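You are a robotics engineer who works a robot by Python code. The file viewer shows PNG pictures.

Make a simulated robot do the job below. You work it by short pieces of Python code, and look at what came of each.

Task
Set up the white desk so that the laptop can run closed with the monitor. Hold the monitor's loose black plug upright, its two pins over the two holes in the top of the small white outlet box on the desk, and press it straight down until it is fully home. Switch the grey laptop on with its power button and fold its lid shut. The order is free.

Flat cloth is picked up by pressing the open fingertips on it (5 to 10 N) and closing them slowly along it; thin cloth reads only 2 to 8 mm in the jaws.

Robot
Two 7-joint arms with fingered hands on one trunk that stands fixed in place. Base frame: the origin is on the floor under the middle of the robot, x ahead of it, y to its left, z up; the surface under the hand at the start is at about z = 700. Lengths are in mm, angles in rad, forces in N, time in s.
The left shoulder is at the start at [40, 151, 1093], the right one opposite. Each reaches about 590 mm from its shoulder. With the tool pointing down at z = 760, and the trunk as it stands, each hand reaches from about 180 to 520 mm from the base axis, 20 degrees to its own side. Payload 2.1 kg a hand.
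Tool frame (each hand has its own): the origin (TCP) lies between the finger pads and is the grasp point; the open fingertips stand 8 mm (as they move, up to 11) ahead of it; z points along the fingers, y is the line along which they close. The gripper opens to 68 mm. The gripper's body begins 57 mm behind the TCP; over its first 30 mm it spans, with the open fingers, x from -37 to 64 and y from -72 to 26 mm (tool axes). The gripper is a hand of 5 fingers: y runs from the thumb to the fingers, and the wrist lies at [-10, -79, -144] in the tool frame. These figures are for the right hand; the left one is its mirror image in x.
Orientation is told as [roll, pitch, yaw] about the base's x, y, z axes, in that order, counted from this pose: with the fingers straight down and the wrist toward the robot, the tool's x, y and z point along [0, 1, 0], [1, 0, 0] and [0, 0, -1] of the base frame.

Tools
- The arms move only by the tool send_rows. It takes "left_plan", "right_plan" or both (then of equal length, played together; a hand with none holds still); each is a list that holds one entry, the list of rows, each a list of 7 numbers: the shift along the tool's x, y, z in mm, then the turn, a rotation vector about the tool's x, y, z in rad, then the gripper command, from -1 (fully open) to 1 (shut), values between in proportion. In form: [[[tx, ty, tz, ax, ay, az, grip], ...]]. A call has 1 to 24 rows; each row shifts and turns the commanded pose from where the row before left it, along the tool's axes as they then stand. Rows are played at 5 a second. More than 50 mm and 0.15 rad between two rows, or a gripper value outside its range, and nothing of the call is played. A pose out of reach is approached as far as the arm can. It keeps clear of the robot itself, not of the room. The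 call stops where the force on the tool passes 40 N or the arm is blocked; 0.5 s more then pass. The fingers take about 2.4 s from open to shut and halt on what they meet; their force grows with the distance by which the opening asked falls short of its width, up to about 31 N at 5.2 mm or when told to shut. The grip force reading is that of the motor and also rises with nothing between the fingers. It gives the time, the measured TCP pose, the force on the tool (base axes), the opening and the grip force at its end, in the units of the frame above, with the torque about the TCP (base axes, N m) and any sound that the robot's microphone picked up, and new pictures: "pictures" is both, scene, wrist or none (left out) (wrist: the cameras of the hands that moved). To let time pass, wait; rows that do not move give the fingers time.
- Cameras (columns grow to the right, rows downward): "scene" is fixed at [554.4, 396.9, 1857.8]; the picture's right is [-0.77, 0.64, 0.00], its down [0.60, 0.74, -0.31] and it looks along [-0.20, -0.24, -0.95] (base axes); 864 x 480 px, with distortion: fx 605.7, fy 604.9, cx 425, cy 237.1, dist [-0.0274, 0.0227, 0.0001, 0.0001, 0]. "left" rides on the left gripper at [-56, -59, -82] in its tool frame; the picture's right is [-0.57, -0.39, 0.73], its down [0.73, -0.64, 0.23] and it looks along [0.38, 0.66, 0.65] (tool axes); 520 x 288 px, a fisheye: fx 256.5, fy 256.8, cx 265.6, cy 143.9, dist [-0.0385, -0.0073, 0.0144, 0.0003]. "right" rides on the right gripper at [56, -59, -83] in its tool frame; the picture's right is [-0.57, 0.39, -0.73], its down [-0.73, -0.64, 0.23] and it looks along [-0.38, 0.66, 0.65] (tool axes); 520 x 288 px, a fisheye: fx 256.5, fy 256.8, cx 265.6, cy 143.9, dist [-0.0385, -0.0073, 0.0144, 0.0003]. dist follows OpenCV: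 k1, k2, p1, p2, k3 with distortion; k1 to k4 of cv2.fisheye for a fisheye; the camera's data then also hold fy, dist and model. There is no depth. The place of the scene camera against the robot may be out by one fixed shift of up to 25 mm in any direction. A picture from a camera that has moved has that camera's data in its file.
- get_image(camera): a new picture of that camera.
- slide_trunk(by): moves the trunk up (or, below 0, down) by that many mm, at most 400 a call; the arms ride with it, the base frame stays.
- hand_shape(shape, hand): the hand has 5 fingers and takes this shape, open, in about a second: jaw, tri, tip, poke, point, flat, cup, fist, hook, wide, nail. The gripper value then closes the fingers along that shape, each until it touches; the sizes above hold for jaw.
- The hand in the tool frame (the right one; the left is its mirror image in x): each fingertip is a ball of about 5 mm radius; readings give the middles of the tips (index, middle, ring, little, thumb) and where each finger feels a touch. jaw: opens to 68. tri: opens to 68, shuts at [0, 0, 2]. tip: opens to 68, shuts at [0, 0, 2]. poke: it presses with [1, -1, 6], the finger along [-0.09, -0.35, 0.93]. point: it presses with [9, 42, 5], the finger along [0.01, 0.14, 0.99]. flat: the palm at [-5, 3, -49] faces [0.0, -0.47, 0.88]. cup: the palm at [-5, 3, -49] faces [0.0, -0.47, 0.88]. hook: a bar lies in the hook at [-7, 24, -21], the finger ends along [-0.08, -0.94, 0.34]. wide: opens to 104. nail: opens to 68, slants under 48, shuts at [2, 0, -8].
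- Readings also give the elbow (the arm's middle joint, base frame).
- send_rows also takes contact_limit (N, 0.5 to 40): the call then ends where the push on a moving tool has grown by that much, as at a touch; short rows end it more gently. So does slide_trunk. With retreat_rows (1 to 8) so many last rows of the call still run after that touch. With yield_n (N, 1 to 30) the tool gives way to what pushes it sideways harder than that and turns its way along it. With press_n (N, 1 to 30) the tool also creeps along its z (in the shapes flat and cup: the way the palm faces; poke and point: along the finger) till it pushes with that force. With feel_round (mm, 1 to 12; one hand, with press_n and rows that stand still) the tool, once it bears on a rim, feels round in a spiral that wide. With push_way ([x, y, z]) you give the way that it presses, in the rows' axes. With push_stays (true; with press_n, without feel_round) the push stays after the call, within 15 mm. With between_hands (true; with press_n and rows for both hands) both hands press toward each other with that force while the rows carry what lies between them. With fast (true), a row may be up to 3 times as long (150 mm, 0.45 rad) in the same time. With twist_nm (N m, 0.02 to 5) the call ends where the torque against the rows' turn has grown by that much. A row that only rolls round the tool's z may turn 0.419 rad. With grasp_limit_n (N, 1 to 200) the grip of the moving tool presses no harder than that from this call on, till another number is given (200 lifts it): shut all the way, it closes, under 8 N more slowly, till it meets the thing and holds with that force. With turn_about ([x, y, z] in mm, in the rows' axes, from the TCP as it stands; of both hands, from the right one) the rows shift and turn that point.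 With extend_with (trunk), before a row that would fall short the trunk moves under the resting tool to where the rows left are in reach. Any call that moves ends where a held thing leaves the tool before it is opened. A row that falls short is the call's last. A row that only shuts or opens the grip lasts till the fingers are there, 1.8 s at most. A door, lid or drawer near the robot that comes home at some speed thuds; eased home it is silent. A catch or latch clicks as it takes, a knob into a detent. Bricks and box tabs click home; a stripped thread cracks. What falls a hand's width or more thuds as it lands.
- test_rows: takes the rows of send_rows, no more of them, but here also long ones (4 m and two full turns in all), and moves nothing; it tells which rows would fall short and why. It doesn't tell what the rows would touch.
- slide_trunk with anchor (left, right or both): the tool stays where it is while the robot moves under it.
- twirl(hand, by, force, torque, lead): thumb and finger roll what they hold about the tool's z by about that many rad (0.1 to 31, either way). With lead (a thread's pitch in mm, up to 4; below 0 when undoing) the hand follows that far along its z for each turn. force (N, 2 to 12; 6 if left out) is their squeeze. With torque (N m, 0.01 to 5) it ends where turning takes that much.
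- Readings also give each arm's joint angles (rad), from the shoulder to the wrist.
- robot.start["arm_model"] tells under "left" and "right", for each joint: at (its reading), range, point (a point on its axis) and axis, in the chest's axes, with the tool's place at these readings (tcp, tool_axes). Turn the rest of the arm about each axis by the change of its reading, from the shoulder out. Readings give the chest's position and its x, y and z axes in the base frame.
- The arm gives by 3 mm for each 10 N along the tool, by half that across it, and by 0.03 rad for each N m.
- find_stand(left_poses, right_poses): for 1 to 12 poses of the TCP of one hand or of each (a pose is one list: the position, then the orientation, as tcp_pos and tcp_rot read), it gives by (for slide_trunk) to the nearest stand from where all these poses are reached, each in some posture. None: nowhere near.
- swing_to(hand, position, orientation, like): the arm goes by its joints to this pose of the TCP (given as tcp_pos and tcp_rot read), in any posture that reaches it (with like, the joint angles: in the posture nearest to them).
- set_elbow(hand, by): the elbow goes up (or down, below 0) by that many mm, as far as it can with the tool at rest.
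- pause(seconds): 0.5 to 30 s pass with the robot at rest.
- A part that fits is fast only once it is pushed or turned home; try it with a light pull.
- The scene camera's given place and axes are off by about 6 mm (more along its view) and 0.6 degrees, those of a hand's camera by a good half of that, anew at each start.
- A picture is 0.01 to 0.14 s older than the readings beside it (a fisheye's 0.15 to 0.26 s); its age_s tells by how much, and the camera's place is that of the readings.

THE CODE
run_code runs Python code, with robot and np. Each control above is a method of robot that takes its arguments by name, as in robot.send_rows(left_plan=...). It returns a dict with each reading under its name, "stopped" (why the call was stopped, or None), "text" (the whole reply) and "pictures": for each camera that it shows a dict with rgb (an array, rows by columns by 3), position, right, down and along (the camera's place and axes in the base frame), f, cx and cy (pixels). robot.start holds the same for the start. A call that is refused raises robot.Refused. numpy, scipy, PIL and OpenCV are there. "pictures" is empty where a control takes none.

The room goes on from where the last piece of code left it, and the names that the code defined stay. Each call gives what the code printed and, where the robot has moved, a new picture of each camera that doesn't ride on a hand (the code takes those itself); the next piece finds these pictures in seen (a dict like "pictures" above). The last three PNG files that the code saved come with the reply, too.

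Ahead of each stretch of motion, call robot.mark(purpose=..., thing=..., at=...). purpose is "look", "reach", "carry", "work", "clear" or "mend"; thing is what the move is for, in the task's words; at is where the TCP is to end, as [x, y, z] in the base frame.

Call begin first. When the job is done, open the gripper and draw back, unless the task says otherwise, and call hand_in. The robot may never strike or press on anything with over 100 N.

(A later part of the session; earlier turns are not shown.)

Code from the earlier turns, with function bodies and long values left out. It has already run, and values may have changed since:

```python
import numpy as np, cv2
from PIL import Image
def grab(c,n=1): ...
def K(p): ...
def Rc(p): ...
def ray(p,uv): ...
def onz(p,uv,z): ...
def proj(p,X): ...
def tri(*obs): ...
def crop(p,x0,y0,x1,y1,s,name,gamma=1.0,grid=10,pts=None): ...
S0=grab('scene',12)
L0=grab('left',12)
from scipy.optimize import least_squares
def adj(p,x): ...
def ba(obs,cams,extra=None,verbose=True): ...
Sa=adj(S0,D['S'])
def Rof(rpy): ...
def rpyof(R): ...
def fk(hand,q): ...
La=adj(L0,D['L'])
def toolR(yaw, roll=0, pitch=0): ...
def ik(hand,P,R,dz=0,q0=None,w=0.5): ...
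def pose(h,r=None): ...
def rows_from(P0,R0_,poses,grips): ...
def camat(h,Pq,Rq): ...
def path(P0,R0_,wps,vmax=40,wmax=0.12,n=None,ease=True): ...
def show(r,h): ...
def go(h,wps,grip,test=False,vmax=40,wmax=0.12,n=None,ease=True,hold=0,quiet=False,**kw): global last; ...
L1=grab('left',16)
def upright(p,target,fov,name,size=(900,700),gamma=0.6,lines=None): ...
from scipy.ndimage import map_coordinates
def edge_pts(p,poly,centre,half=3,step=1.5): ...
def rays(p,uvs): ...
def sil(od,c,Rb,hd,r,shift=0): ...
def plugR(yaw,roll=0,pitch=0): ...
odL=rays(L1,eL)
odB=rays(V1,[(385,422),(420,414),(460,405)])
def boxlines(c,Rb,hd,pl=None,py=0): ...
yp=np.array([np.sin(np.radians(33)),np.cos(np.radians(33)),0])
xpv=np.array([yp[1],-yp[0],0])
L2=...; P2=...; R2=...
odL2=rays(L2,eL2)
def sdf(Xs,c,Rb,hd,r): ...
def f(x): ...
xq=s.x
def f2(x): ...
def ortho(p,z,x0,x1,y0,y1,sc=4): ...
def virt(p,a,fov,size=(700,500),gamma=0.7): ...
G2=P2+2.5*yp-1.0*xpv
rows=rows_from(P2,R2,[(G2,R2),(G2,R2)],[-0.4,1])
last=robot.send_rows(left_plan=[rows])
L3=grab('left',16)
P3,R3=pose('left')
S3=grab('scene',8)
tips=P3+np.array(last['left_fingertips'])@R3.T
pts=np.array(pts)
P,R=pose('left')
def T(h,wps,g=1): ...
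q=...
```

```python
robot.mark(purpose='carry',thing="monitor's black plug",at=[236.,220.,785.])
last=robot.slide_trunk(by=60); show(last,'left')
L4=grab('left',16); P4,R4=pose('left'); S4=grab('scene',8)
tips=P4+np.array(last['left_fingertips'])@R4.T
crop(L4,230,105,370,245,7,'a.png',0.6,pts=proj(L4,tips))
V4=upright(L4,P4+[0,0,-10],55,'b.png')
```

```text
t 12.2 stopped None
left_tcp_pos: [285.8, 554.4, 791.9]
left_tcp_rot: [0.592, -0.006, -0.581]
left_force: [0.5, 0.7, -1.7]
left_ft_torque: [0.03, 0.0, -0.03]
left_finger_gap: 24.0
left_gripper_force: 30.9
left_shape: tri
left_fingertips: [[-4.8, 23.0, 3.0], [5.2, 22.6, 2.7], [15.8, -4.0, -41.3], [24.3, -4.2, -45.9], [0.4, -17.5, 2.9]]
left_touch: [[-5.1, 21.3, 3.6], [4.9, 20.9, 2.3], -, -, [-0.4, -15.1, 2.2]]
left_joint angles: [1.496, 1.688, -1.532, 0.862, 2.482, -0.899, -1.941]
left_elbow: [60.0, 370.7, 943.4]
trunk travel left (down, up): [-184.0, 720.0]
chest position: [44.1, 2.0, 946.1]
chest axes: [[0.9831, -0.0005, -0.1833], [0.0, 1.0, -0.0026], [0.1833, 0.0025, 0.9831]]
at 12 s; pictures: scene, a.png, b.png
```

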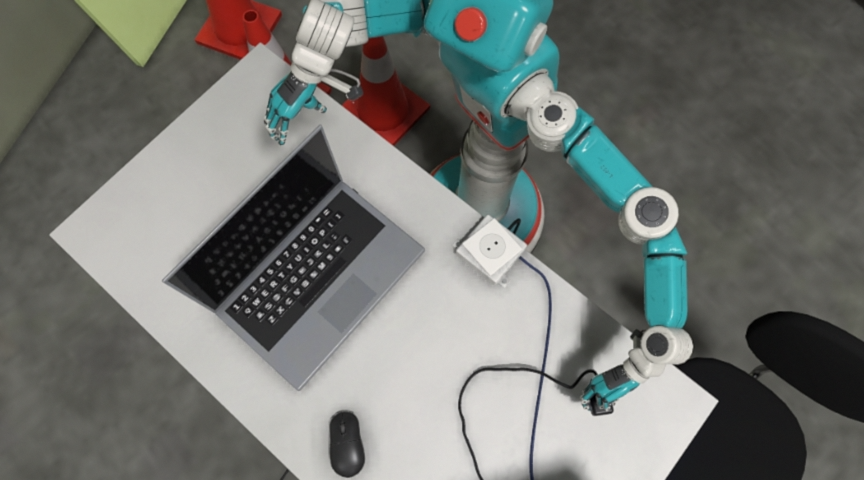

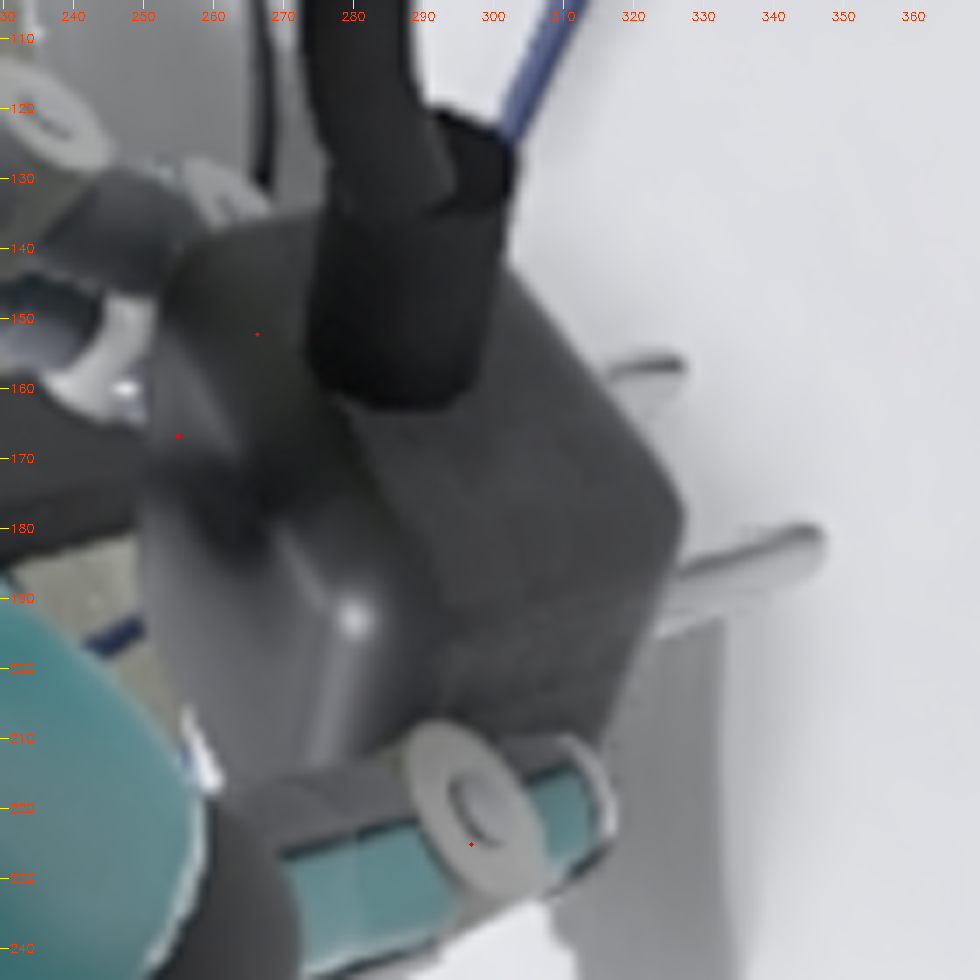

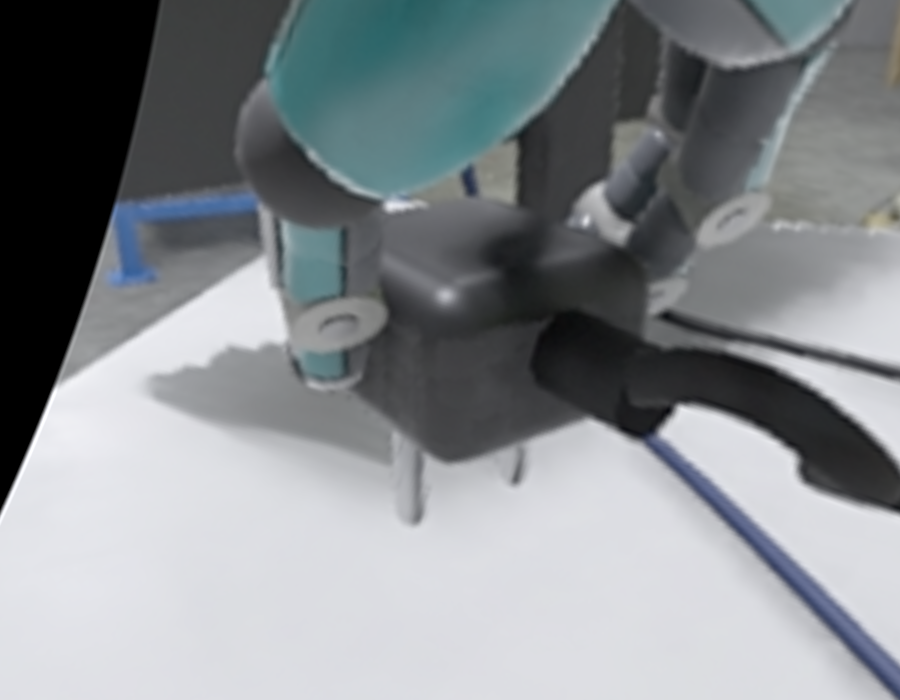

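```python
CP=np.array(last['chest position']); CA=np.array(last['chest axes']).T
wps=[(np.array([272,450,800]),toolR(-95,34)),(np.array([250,310,797]),toolR(-155,34)),(np.array([235,218,784]),toolR(-180,34))]
r=go('left',wps,1,vmax=35,wmax=0.13)
if r:
    L5=grab('left',16); P5,R5=pose('left'); S5=grab('scene',8)
    crop(L5,0,0,520,288,2,'a.png',0.8,grid=20)
    V5=upright(L5,P5+[0,0,-25],65,'b.png',gamma=0.8)
    crop(S5,440,200,560,320,7,'c.png',0.8)
```

```text
t 17.0 stopped None
left_tcp_pos: [235.0, 217.7, 782.9]
left_tcp_rot: [0.595, 0.002, -3.137]
left_force: [-0.1, 0.1, -0.9]
left_ft_torque: [0.03, -0.04, 0.01]
left_finger_gap: 23.0
left_gripper_force: 31.5
left_shape: tri
left_fingertips: [[-7.4, 22.5, 3.6], [4.6, 21.8, 2.1], [16.0, -2.8, -42.4], [23.2, -3.7, -47.2], [-1.6, -16.8, 1.8]]
left_touch: [[-8.1, 20.0, 3.1], [4.1, 20.4, 2.3], -, -, [-1.7, -16.0, 1.7]]
left_joint angles: [1.443, 1.4, -1.365, 1.894, 2.267, -1.834, -2.773]
left_elbow: [120.2, 362.2, 926.1]
left joints allow a turn about the tool's z of: [0.349, -3.142]
trunk travel left (down, up): [-184.0, 720.0]
chest position: [45.1, 2.3, 944.7]
chest axes: [[0.983, -0.0003, -0.1837], [0.0, 1.0, -0.0018], [0.1837, 0.0018, 0.983]]
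at 17 s; pictures: scene, a.png, b.png, c.png
```

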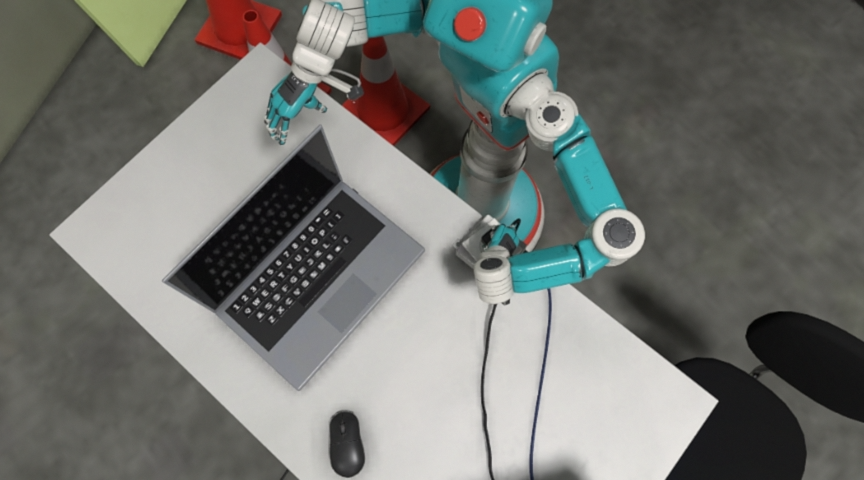

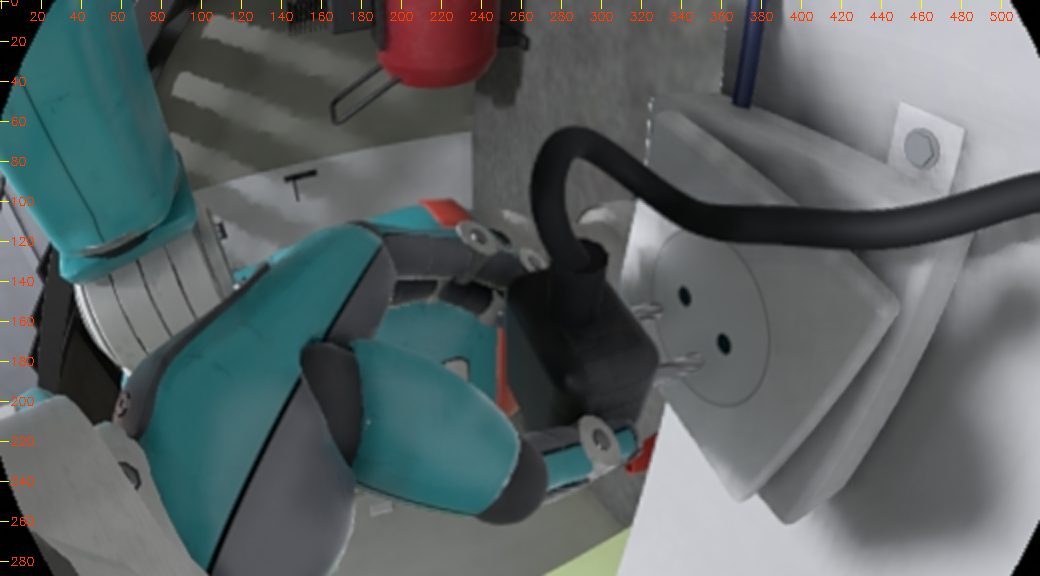

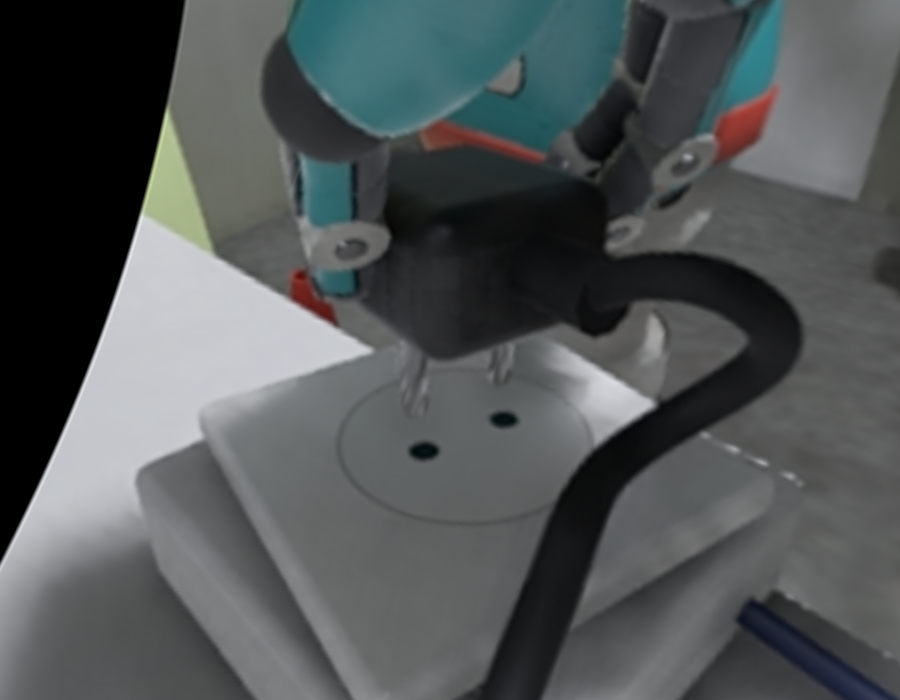

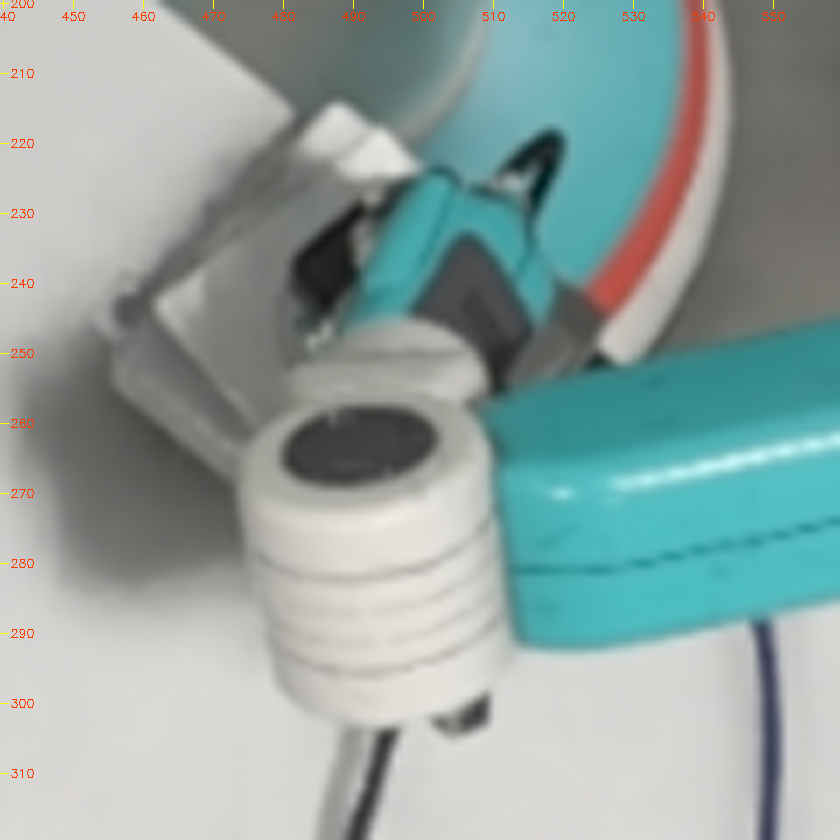

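```python
crop(L5,300,130,390,210,11,'a.png',0.8,grid=5)
crop(L4,300,130,390,210,11,'b.png',1.5,grid=5)
crop(L5,235,115,355,235,8,'c.png',0.45)
def blob(p,uv,rad=6):
    g=p['avg'].mean(2); u,v=int(round(uv[0])),int(round(uv[1]))
    sub=g[v-rad:v+rad+1,u-rad:u+rad+1]; bg=np.median(np.r_[sub[0],sub[-1],sub[:,0],sub[:,-1]])
    w=np.clip(bg-sub-0.2*(bg-sub.min()),0,None); yy,xx=np.mgrid[-rad:rad+1,-rad:rad+1]
    return np.array([u+(w*xx).sum()/w.sum(),v+(w*yy).sum()/w.sum()])
hA=blob(L5,(342,148),7);hB=blob(L5,(362,171),8);print(hA,hB)
sA=blob(S0,(495.6,242.4),3);sB=blob(S0,(488.2,248.5),3)
for z in (728,733,738,743):
    a,b=onz(L5,hA,z),onz(L5,hB,z); print(z,a,b,np.linalg.norm(a-b),np.degrees(np.arctan2(*(b-a)[1::-1])),'scene',np.linalg.norm(onz(Sa,sA,z)-onz(Sa,sB,z)))
def circfit(p,z,c0,r0,angs,w=2.5):
    g=p['avg'].mean(2); Q=[]
    for a in angs:
        rr=np.arange(r0-w,r0+w,0.05); Xs=np.c_[c0[0]+rr*np.cos(a),c0[1]+rr*np.sin(a),np.full_like(rr,z)]
        uv=proj(p,Xs); v=map_coordinates(g,[uv[:,1],uv[:,0]],order=3); Q.append(Xs[np.argmin(v),:2])
    Q=np.array(Q); s=least_squares(lambda x:np.linalg.norm(Q-x[:2],axis=1)-x[2],[c0[0],c0[1],r0],loss='cauchy',f_scale=0.2); return s.x,np.median(np.abs(s.fun))
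c0=(onz(L5,hA,733)+onz(L5,hB,733))/2
r0=np.linalg.norm(onz(L5,(384.3,170),733)-c0); print(r0)
print(circfit(L5,733,c0,r0,np.radians(np.arange(0,360,4))))
c0s=(onz(Sa,sA,733)+onz(Sa,sB,733))/2
print(circfit(Sa,733,c0s,26,np.radians(np.arange(0,360,4)),3))
```

```text
[341.913 147.792] [361.52  171.534]
728 [213.516 206.695 728.   ] [234.477 206.706 728.   ] 20.961189407800674 0.027675141725420488 scene 19.333598375570116
733 [217.904 212.253 733.   ] [237.731 212.263 733.   ] 19.826925911707548 0.027675141725389936 scene 19.24721791887091
738 [222.292 217.811 738.   ] [240.984 217.82  738.   ] 18.69266241561442 0.027675141725529907 scene 19.160837462171592
743 [226.679 223.368 743.   ] [244.238 223.377 743.   ] 17.55839891952132 0.027675141725409684 scene 19.074457005472276
26.08961538124845
(array([227.864, 212.362,  25.821]), np.float64(0.14059850094587567))
(array([233.014, 218.667,  23.904]), np.float64(0.1936394334178022))
at 17 s; pictures: a.png, b.png, c.png
```

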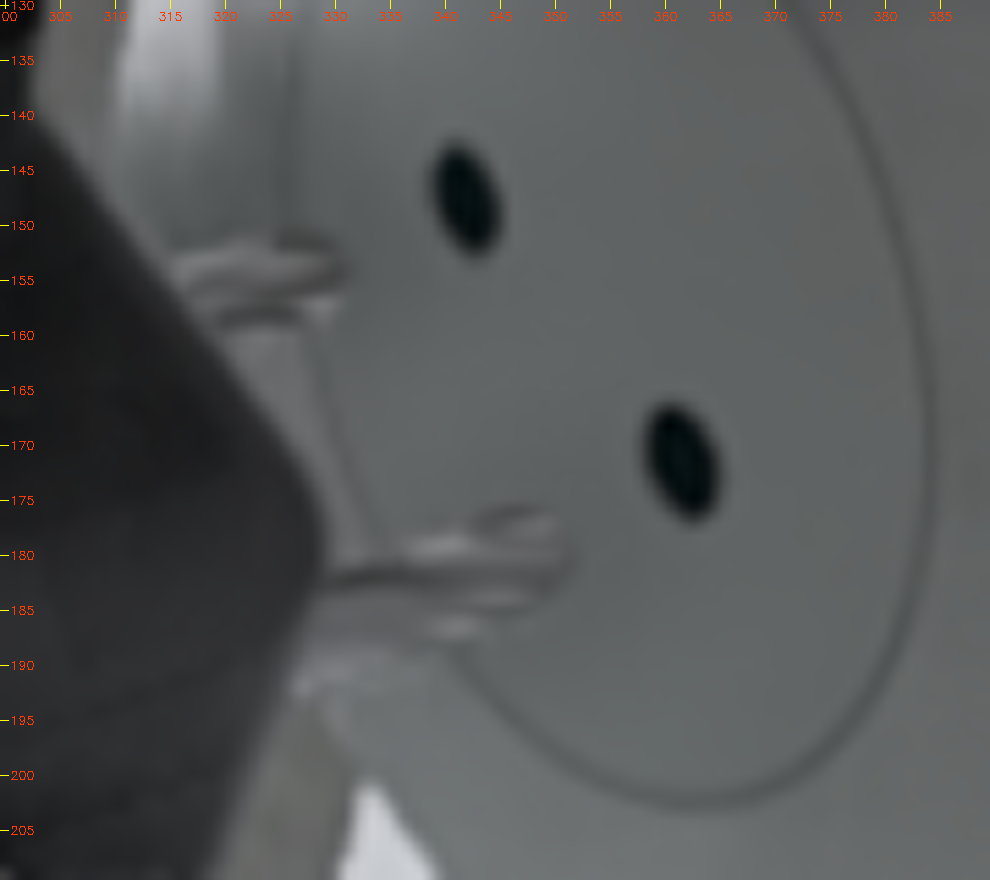

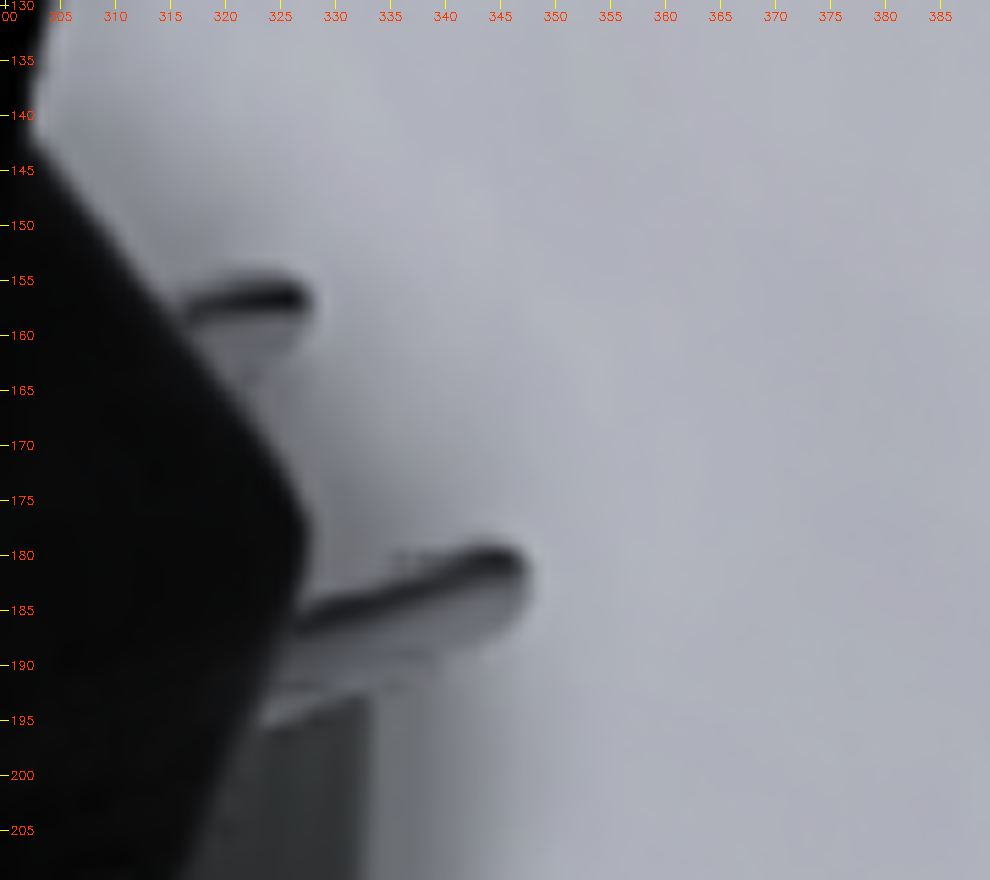

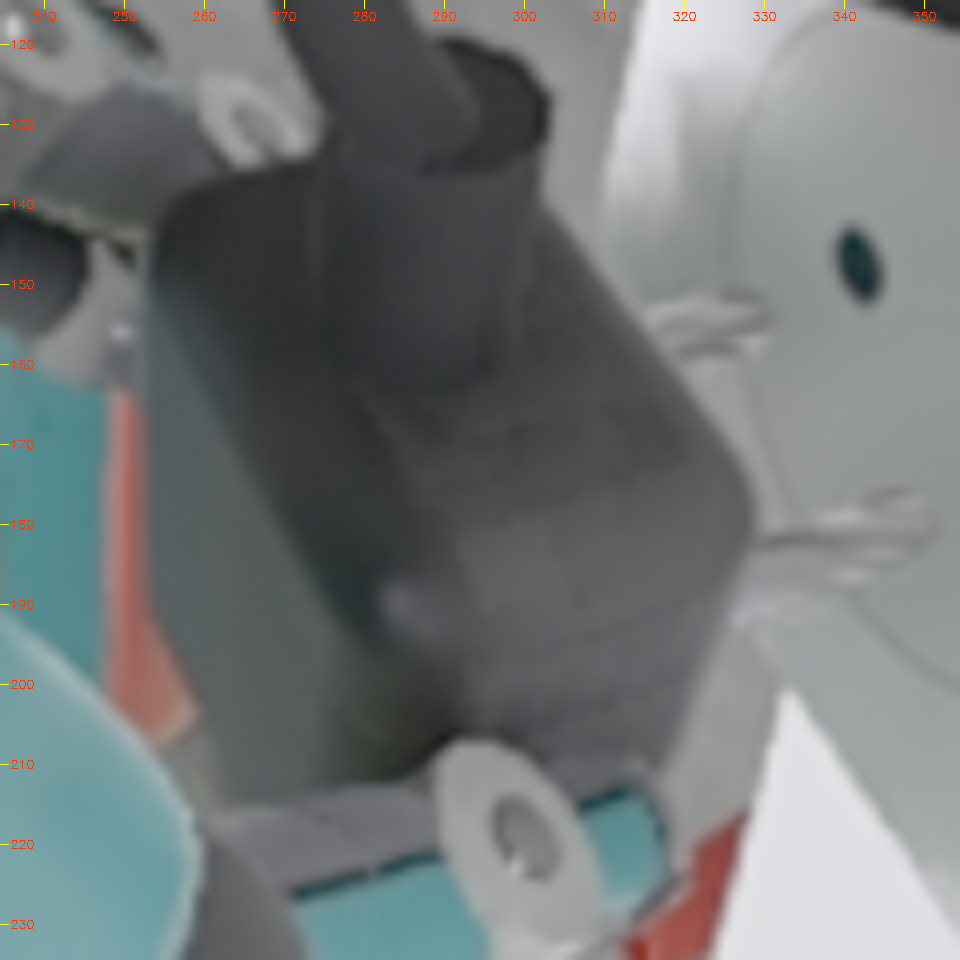

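```python
cc=np.array([290,180])
def sil_edges(p,segs,half=2.5): return np.vstack([edge_pts(p,s_,cc,half) for s_ in segs])
eL5=sil_edges(L5,[[(263,213),(254,193),(252.8,185),(253,164)],[(253,147),(256,140),(263,136),(273,134.3)],[(304,142),(313,152.5)],[(320,162),(327,172),(329,178)],[(324,196),(319,208)]])
eL4=sil_edges(L4,[[(260,213),(252,197),(249.5,186),(249.5,181)],[(250.5,163),(251.5,150)],[(261,137.5),(274,134.5)],[(304,144),(314,156)],[(321,165),(326.5,174),(327.3,181)],[(322,197),(317,208)]])
views={
 '1':(L1,[odL,odB],None),'2':(L2,[odL2],None),
 '4':(L4,[rays(L4,eL4)],[(343.5,183.3),(324.2,158.3),(325.5,189.3)]),
 '5':(L5,[rays(L5,eL5)],[(347.3,180.3),(327.3,155.0),(328,186)])}
def pinres(p,c,Rb,hd,pl,py,pins):
    out=[]
    for sg,uv in ((-1,pins[0]),(1,pins[1])):
        if uv is not None: out+=list((proj(p,c+Rb@[sg*9.5,py,-hd[2]-pl+2.2])[0]-uv)/0.35)
    if len(pins)>2:
        a,b=proj(p,[c+Rb@[-9.5,py,-hd[2]-8],c+Rb@[-9.5,py,-hd[2]-2]]); d=(b-a)/np.linalg.norm(b-a); e=np.array(pins[2])-a
        out.append((d[0]*e[1]-d[1]*e[0])/0.6)
    return out
def pinrest(x): return x
def fj(x,parts=False):
    hd=x[0:3];r=tuple(x[3:6]);pl=x[6];py=x[7];res=[[py/0.5]]
    for i,(k,(p,ods,pins)) in enumerate(views.items()):
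        y=x[8+6*i:14+6*i]; c=y[:3]; Rb=plugR(*y[3:6]); rr=[]
        for od in ods: rr+=list(sil(od,c,Rb,hd,r)/0.25)
        res.append(rr)
        if pins: res.append(pinres(p,c,Rb,hd,pl,py,pins))
    res.append(list((x[11:14]-x[17:20])/0.3)+[x[13]/0.4,(x[11]+33)/1.0])
    return res if parts else np.concatenate(res)
x0=np.r_[17.8,19.5,11.9,6.7,6.7,5,18.5,0, 284,551,730,-33,-3,0, 287,558,726,-33,-3,0, 288,555,788,-33,0,0, 232,216,779,-180,0,0]
s=least_squares(fj,x0,loss='soft_l1'); xj=s.x; sd=np.sqrt(np.diag(np.linalg.inv(s.jac.T@s.jac)))
print(xj[:8],sd[:8],s.cost); print(xj[8:].reshape(-1,6)); print(sd[8:].reshape(-1,6))
for r_ in fj(xj,True): print(np.round(r_,1) if len(r_)<8 else np.std(r_).round(2))
c5=xj[26:29];Rb5=plugR(*xj[29:32]); print('plug in tool',R5.T@(c5-P5),'tip mid',c5+Rb5@[0,0,-xj[2]-xj[6]])
upright(L5,P5+[0,0,-25],50,'b.png',gamma=0.6,lines=boxlines(c5,Rb5,xj[:3],xj[6],xj[7]))
for z in (735,737,739): print(z,[onz(V5,uv,z).round(1) for uv in [(200,409),(772,480),(240,470),(340,632),(600,576),(700,522),(300,378),(620,383)]])
```

```text
[17.171 17.846 11.99   5.744  7.591  6.169 18.889  0.596] [0.359 0.5   0.311 0.571 0.472 1.067 0.737 0.504] 90.28128032491736
[[ 281.609  549.283  732.031  -32.149   -2.39     0.465]
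 [ 284.46   556.357  727.387  -32.078   -2.613    0.603]
 [ 286.739  551.329  787.345  -29.999    2.862    0.293]
 [ 234.892  221.272  779.899 -179.972   -0.145    0.069]]
[[2.158 1.591 1.463 0.478 0.532 0.413]
 [1.738 0.874 0.766 0.524 0.419 0.393]
 [1.826 0.781 0.807 1.037 0.506 0.611]
 [1.022 1.571 0.768 1.017 0.521 0.56 ]]
[1.2]
0.51
0.73
1.12
[ 2.   0.  -0.5  0.1  0.1]
1.05
[ 0.1  0.  -1.4 -4.   2.5]
[-0.2  0.7 -0.5  1.2  0.9]
plug in tool [-4.641  0.098  0.482] tip mid [234.929 221.35  749.019]
735 [array([271.5, 176.3, 735. ]), array([189.7, 256.9, 735. ]), array([271. , 200.7, 735. ]), array([270.8, 243.9, 735. ]), array([232.3, 256.5, 735. ]), array([209.6, 257. , 735. ]), array([248.8, 176.3, 735. ]), array([189.2, 217.5, 735. ])]
737 [array([272. , 179.4, 737. ]), array([192.2, 258.2, 737. ]), array([271.5, 203.2, 737. ]), array([271.4, 245.4, 737. ]), array([233.8, 257.8, 737. ]), array([211.6, 258.3, 737. ]), array([249.9, 179.4, 737. ]), array([191.7, 219.7, 737. ])]
739 [array([272.6, 182.6, 739. ]), array([194.6, 259.4, 739. ]), array([272.1, 205.8, 739. ]), array([271.9, 246.9, 739. ]), array([235.2, 259. , 739. ]), array([213.6, 259.5, 739. ]), array([251. , 182.5, 739. ]), array([194.2, 221.8, 739. ])]
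at 17 s; pictures: b.png
```

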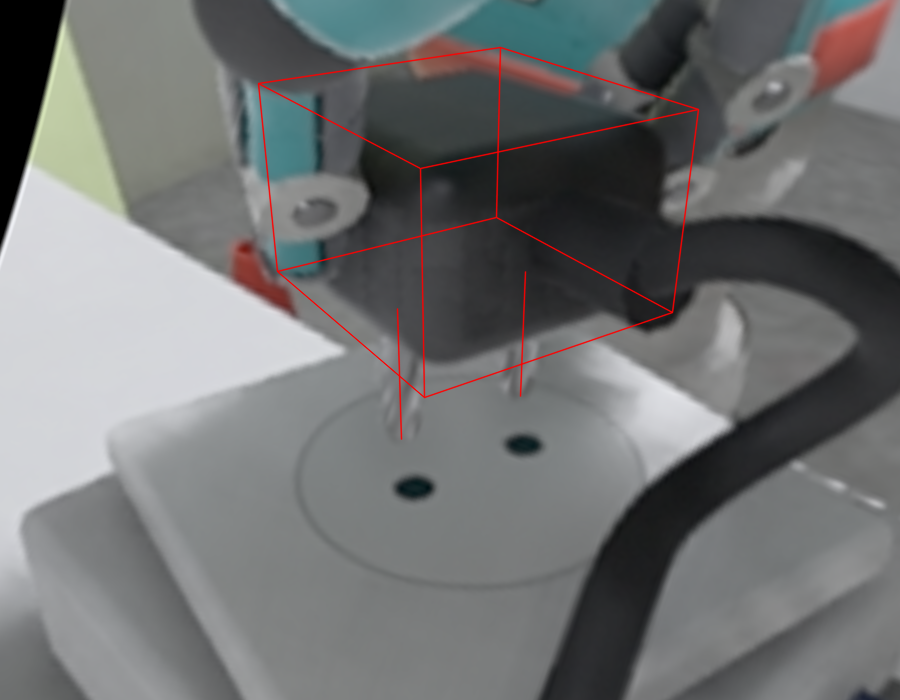

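```python
def rel(h,ds,grip,**kw):
    global last
    P,R=pose(h); rows=[[float(v) for v in np.r_[R.T@np.array(d,float),0,0,0,grip]] for d in ds]
    t=robot.test_rows(**{h+'_plan':[rows]})['text']
    if not t.startswith('every row'): print('NOT MOVED',t); return None
    last=robot.send_rows(**{h+'_plan':[rows]},**kw); show(last,h); return last
robot.mark(purpose='carry',thing="monitor's black plug",at=[233.2,216.9,768.])
r=rel('left',[[-1.2,-0.5,-3],[-0.6,-0.3,-3]]+[[0,0,-1.5]]*6,1,contact_limit=3)
L6=grab('left',16); P6,R6=pose('left')
crop(L6,295,140,385,220,11,'a.png',0.8,grid=5)
V6=upright(L6,[231,216,748],50,'b.png',gamma=0.7)
```

```text
t 19.7 stopped stopped in row 8 (left hand): the force on the tool changed by as much as was asked; the commanded pose now lies on the row's line, as far along as the tool got
left_tcp_pos: [232.7, 216.4, 771.4]
left_tcp_rot: [0.593, 0.001, -3.136]
left_force: [0.6, -0.3, -0.6]
left_ft_torque: [0.01, -0.04, -0.01]
left_finger_gap: 23.6
left_gripper_force: 30.7
left_shape: tri
left_fingertips: [[-6.1, 20.4, 2.7], [4.4, 22.7, 3.8], [16.0, -2.8, -42.4], [23.2, -3.7, -47.2], [6.6, -16.9, 0.2]]
left_touch: [[-6.0, 18.8, 3.1], [5.2, 21.1, 3.2], -, -, [5.5, -14.9, 1.8]]
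left_joint angles: [1.405, 1.398, -1.381, 1.894, 2.239, -1.798, -2.803]
left_elbow: [120.0, 362.1, 924.8]
left joints allow a turn about the tool's z of: [0.349, -3.142]
trunk travel left (down, up): [-184.0, 719.0]
chest position: [45.0, 2.1, 944.6]
chest axes: [[0.983, -0.0003, -0.1836], [0.0, 1.0, -0.0017], [0.1836, 0.0017, 0.983]]
stopped in row 8 (left hand): the force on the tool changed by as much as was asked; the commanded pose now lies on the row's line, as far along as the tool got
at 20 s; pictures: scene, a.png, b.png
```

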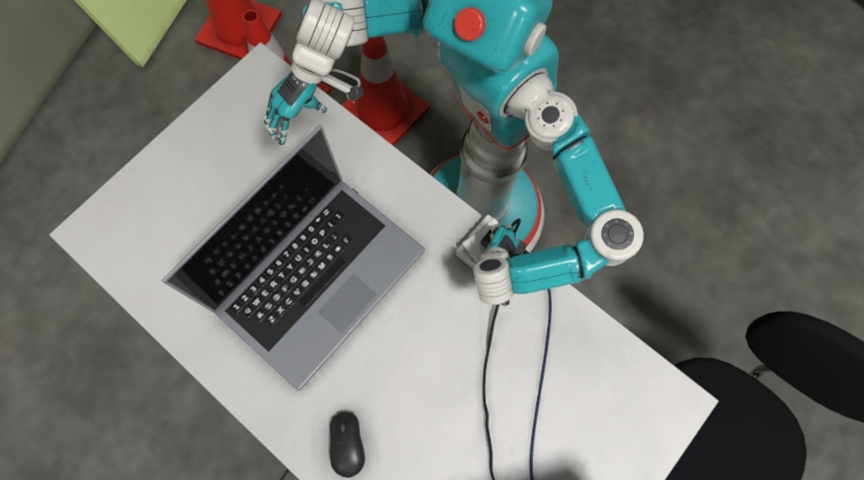

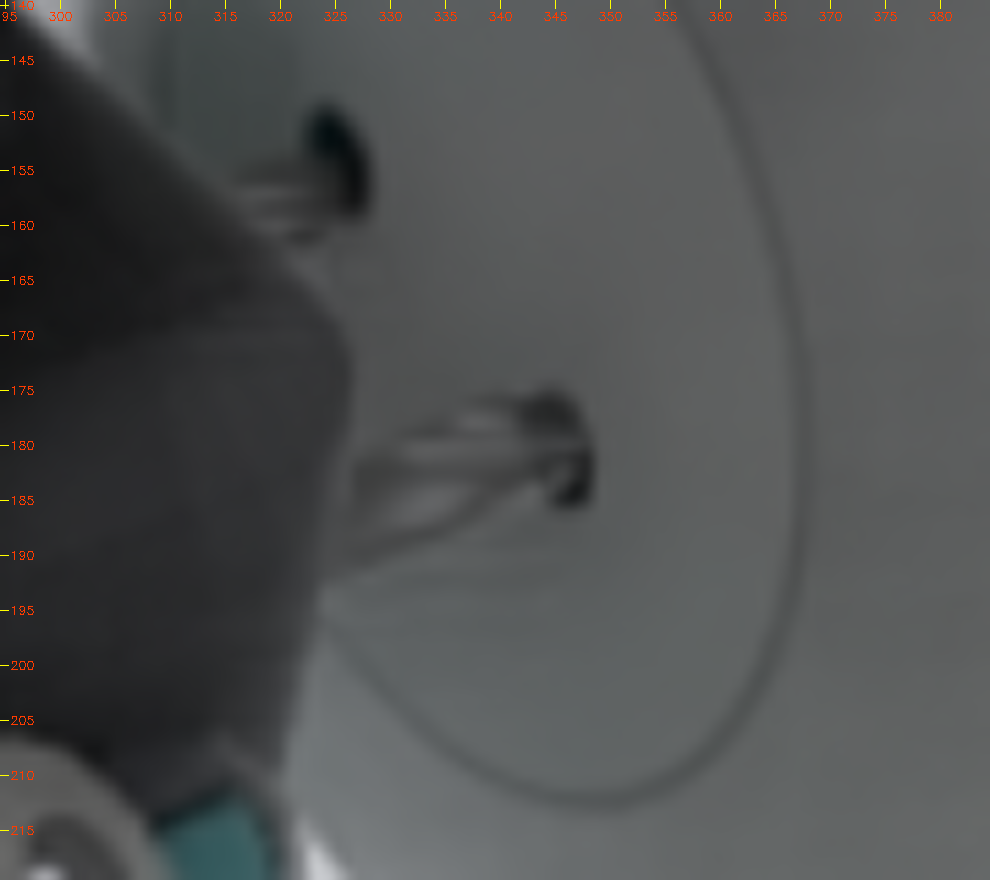

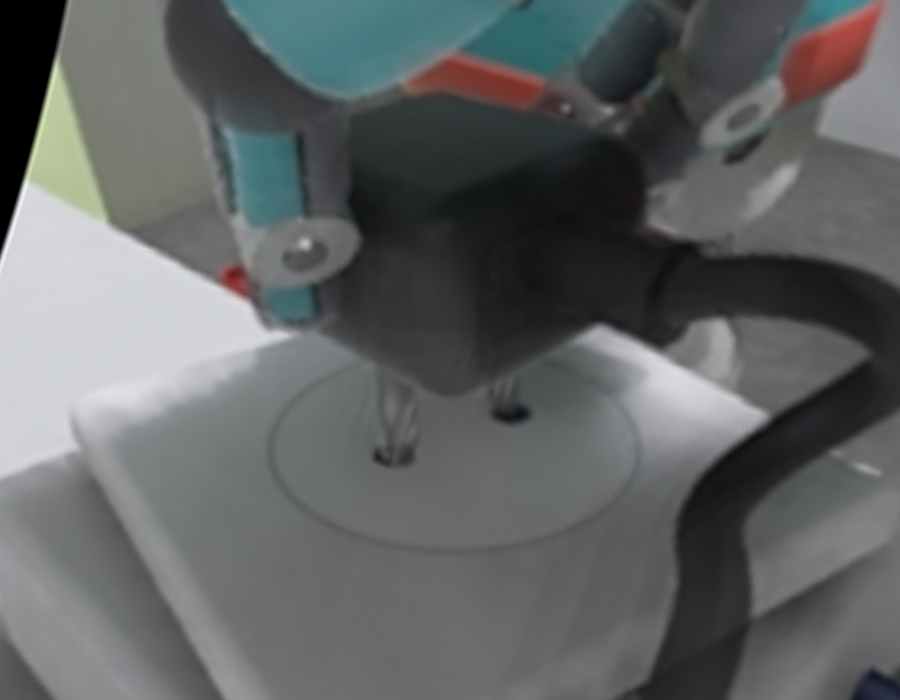

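```python
fr=[grab('left',1) for i in range(6)]
print([np.abs(f_['avg'][120:240,240:360]-fr[0]['avg'][120:240,240:360]).mean().round(2) for f_ in fr], np.abs(L6['avg'][120:240,240:360]-fr[0]['avg'][120:240,240:360]).mean())
print([f_['position'] for f_ in fr])
L7=grab('left',16)
crop(L7,225,105,365,245,7,'a.png',0.45)
crop(L5,225,105,365,245,7,'b.png',0.45)
V7=upright(L7,[231,216,748],50,'c.png',gamma=0.7)
```

```text
[np.float32(0.0), np.float32(4.31), np.float32(6.99), np.float32(1.98), np.float32(5.55), np.float32(1.71)] 3.4003024
[array([293.2, 309.6, 806.9]), array([293.2, 309.6, 806.9]), array([293.2, 309.6, 806.9]), array([293.2, 309.6, 806.9]), array([293.2, 309.6, 806.9]), array([293.2, 309.6, 806.9])]
at 20 s; pictures: a.png, b.png, c.png
```

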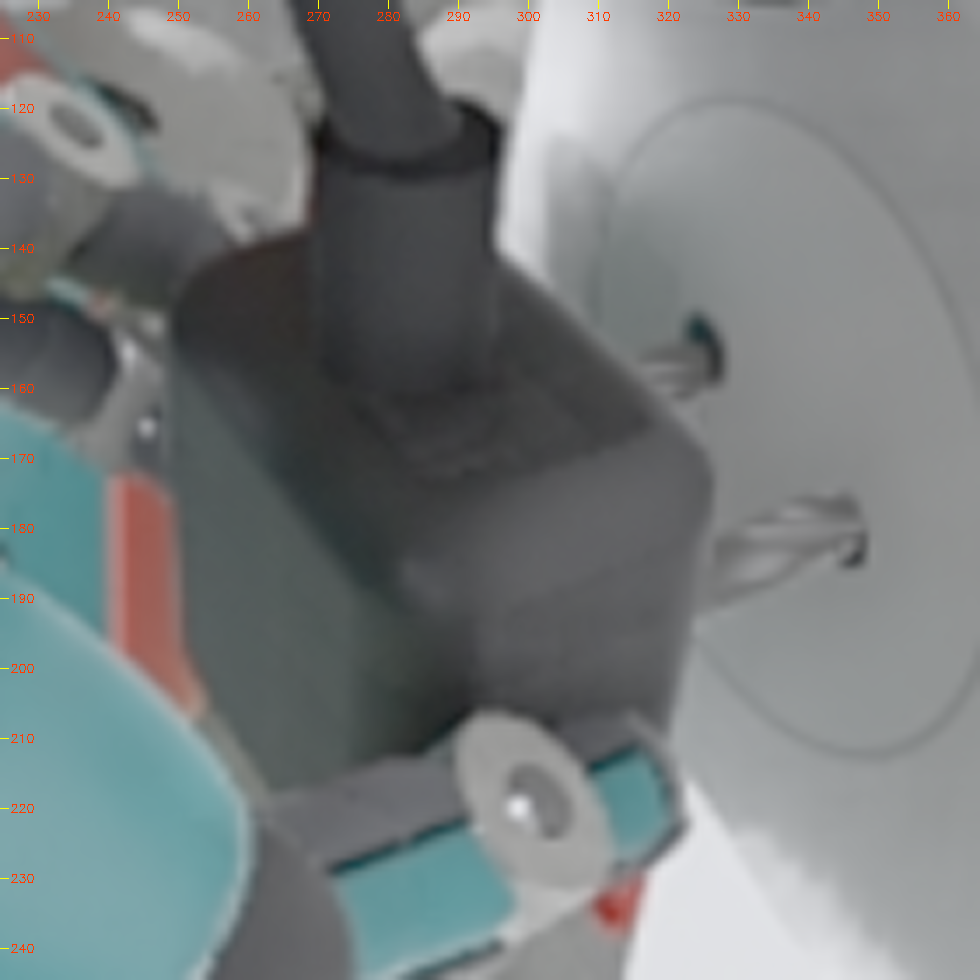

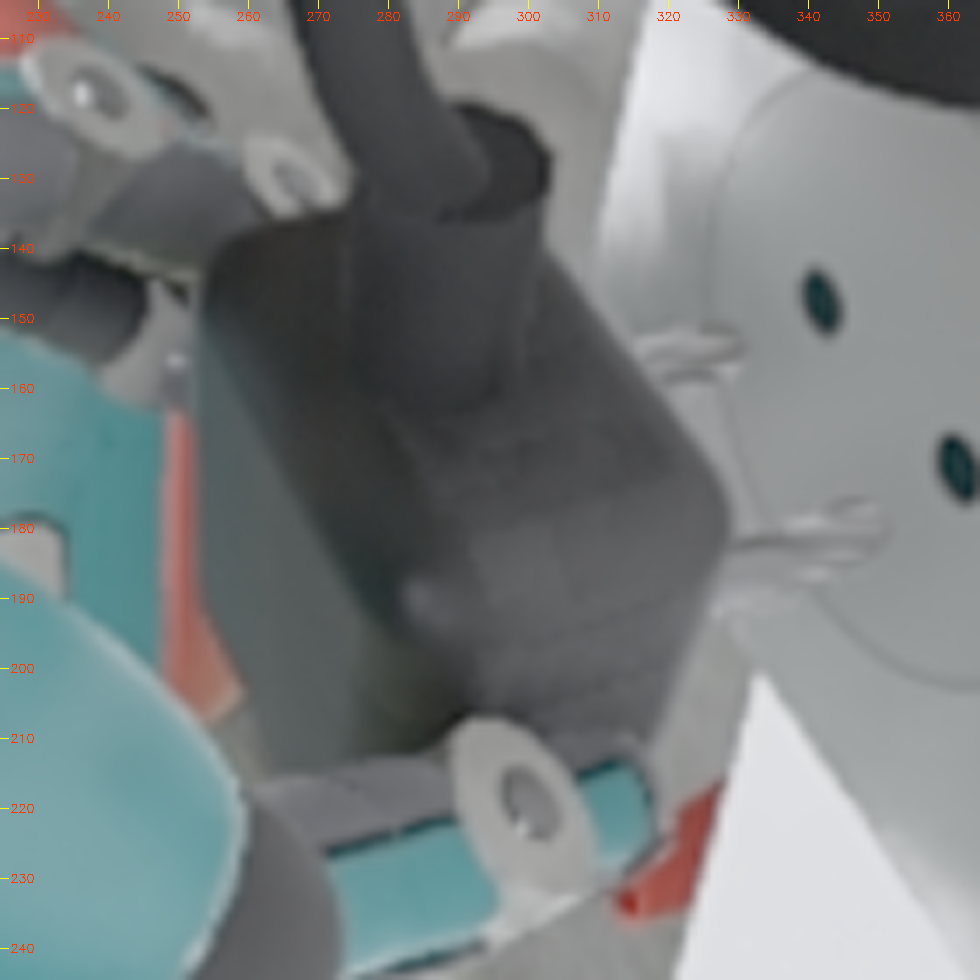

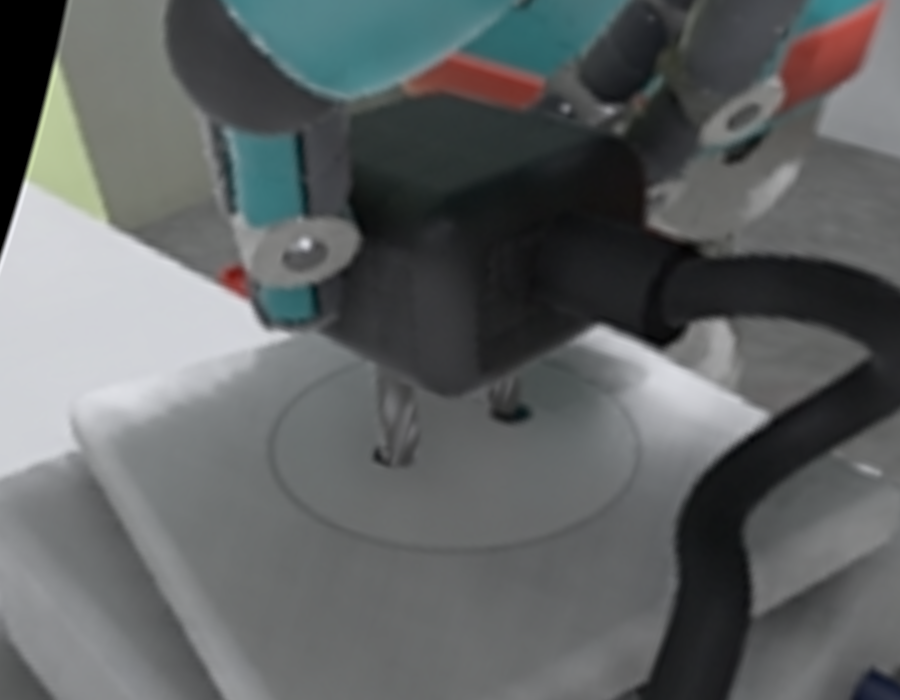

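```python
print([f_['avg'].mean().round(1) for f_ in fr])
last=robot.pause(seconds=0.5); show(last,'left')
fr2=[grab('left',1) for i in range(6)]
im=np.vstack([np.hstack([255*(f_['avg'][110:245,230:365]/255)**0.5 for f_ in F]) for F in (fr[:3],fr2[:3],fr2[3:])])
Image.fromarray(cv2.resize(im,None,fx=2.6,fy=2.6,interpolation=cv2.INTER_CUBIC).clip(0,255).astype(np.uint8)).save('a.png')
```

```text
[np.float32(76.0), np.float32(82.0), np.float32(85.7), np.float32(78.6), np.float32(83.7), np.float32(78.2)]
t 20.8 stopped None
left_tcp_pos: [233.2, 216.6, 771.6]
left_tcp_rot: [0.595, 0.003, -3.138]
left_force: [1.5, 0.6, 0.1]
left_mean force: [1.88, 0.19, -0.12]
left_ft_torque: [0.0, -0.07, -0.01]
left_finger_gap: 25.3
left_gripper_force: 31.5
left_shape: tri
left_fingertips: [[-1.2, 22.1, 1.8], [11.1, 18.4, 2.3], [16.0, -2.8, -42.4], [23.2, -3.7, -47.2], [-4.3, -17.3, 1.4]]
left_touch: [[-1.8, 20.1, 1.5], [11.0, 16.6, 1.8], -, -, [-5.1, -16.3, 1.2]]
left_joint angles: [1.407, 1.398, -1.381, 1.895, 2.238, -1.798, -2.803]
left_elbow: [120.0, 362.1, 924.8]
trunk travel left (down, up): [-184.0, 719.0]
chest position: [45.4, 2.2, 944.6]
chest axes: [[0.9829, -0.0004, -0.184], [0.0, 1.0, -0.0018], [0.184, 0.0018, 0.9829]]
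at 21 s; pictures: scene, a.png
```

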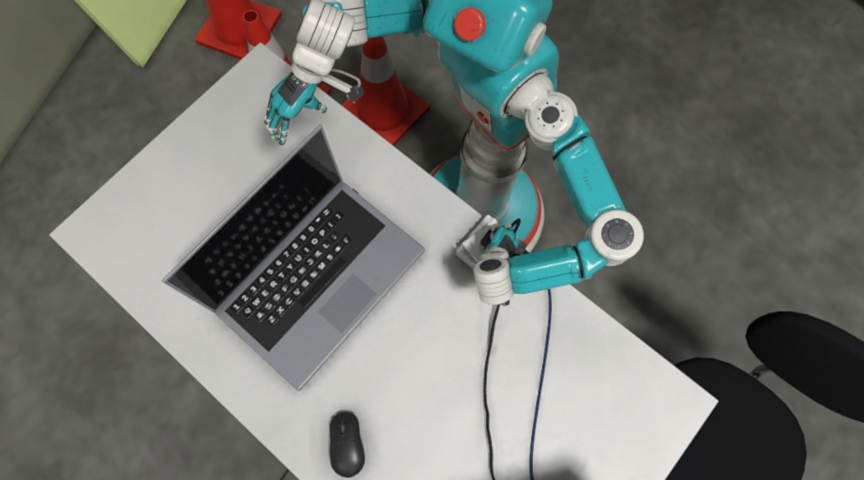

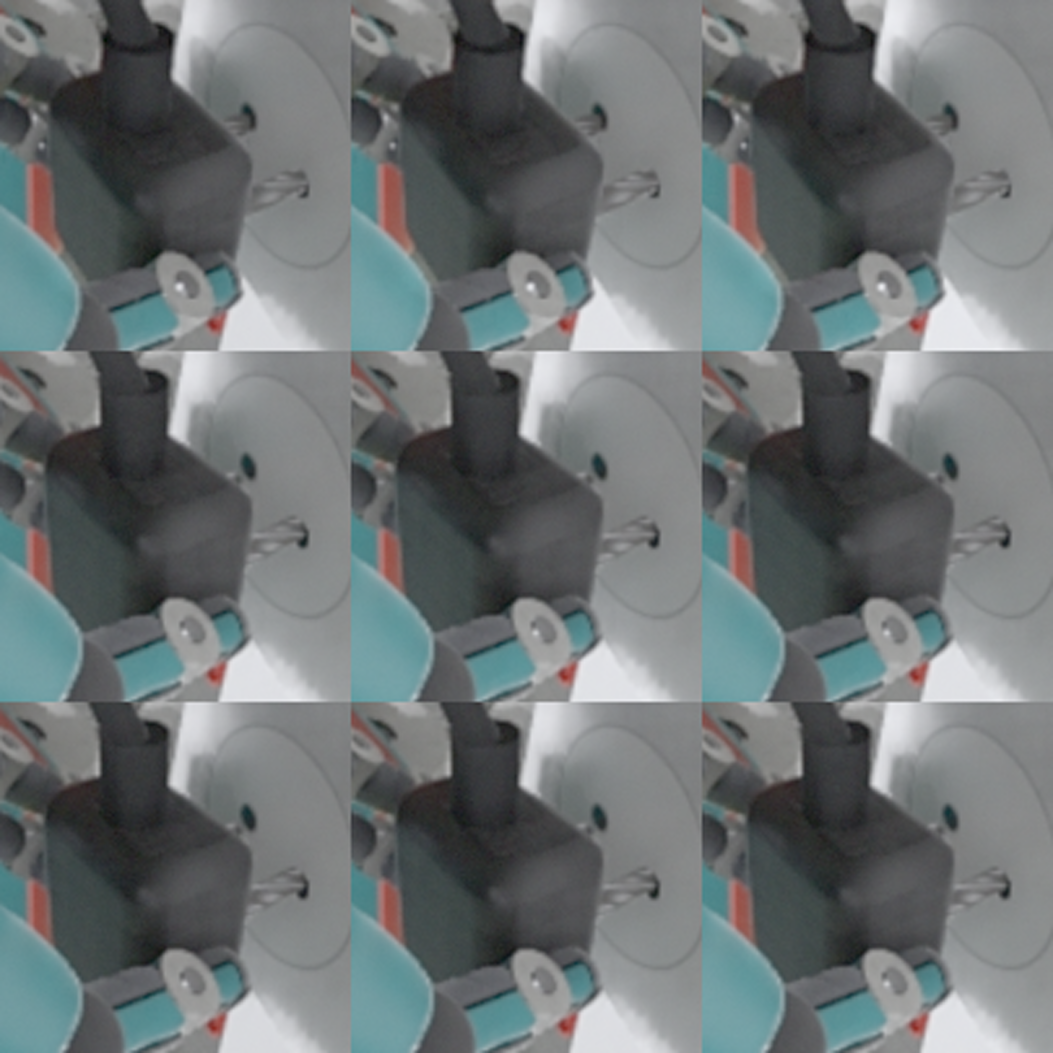

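```python
def brief(r,h='left'):
    print('t',r['time_s'],r['stopped'],*[f"\n  {k}: {r.get(h+'_'+k)}" for k in ('tcp_pos','tcp_rot','force','mean force','ft_torque','gripper_force','fingertips','touch')])
last=robot.send_rows(left_plan=[[[0,0,0,0,0,0,1]]*3],grasp_limit_n=14); brief(last)
L8=grab('left',16)
crop(L8,225,105,365,245,7,'a.png',0.45)
V8=upright(L8,[231,216,748],50,'c.png',gamma=0.7)
```

```text
t 22.5 None 
  tcp_pos: [231.4, 216.2, 770.5] 
  tcp_rot: [0.595, 0.001, -3.138] 
  force: [0.4, 1.3, -1.2] 
  mean force: [0.52, 0.6, -0.65] 
  ft_torque: [0.05, 0.0, -0.03] 
  gripper_force: 14.5 
  fingertips: [[-5.0, 23.1, 3.0], [5.9, 23.1, 3.0], [16.0, -2.8, -42.4], [23.2, -3.7, -47.2], [-0.3, -17.7, 2.3]] 
  touch: [[-5.0, 21.2, 3.1], [6.1, 19.1, 3.5], None, None, [0.3, -16.8, 1.8]]
at 22 s; pictures: scene, a.png, c.png
```

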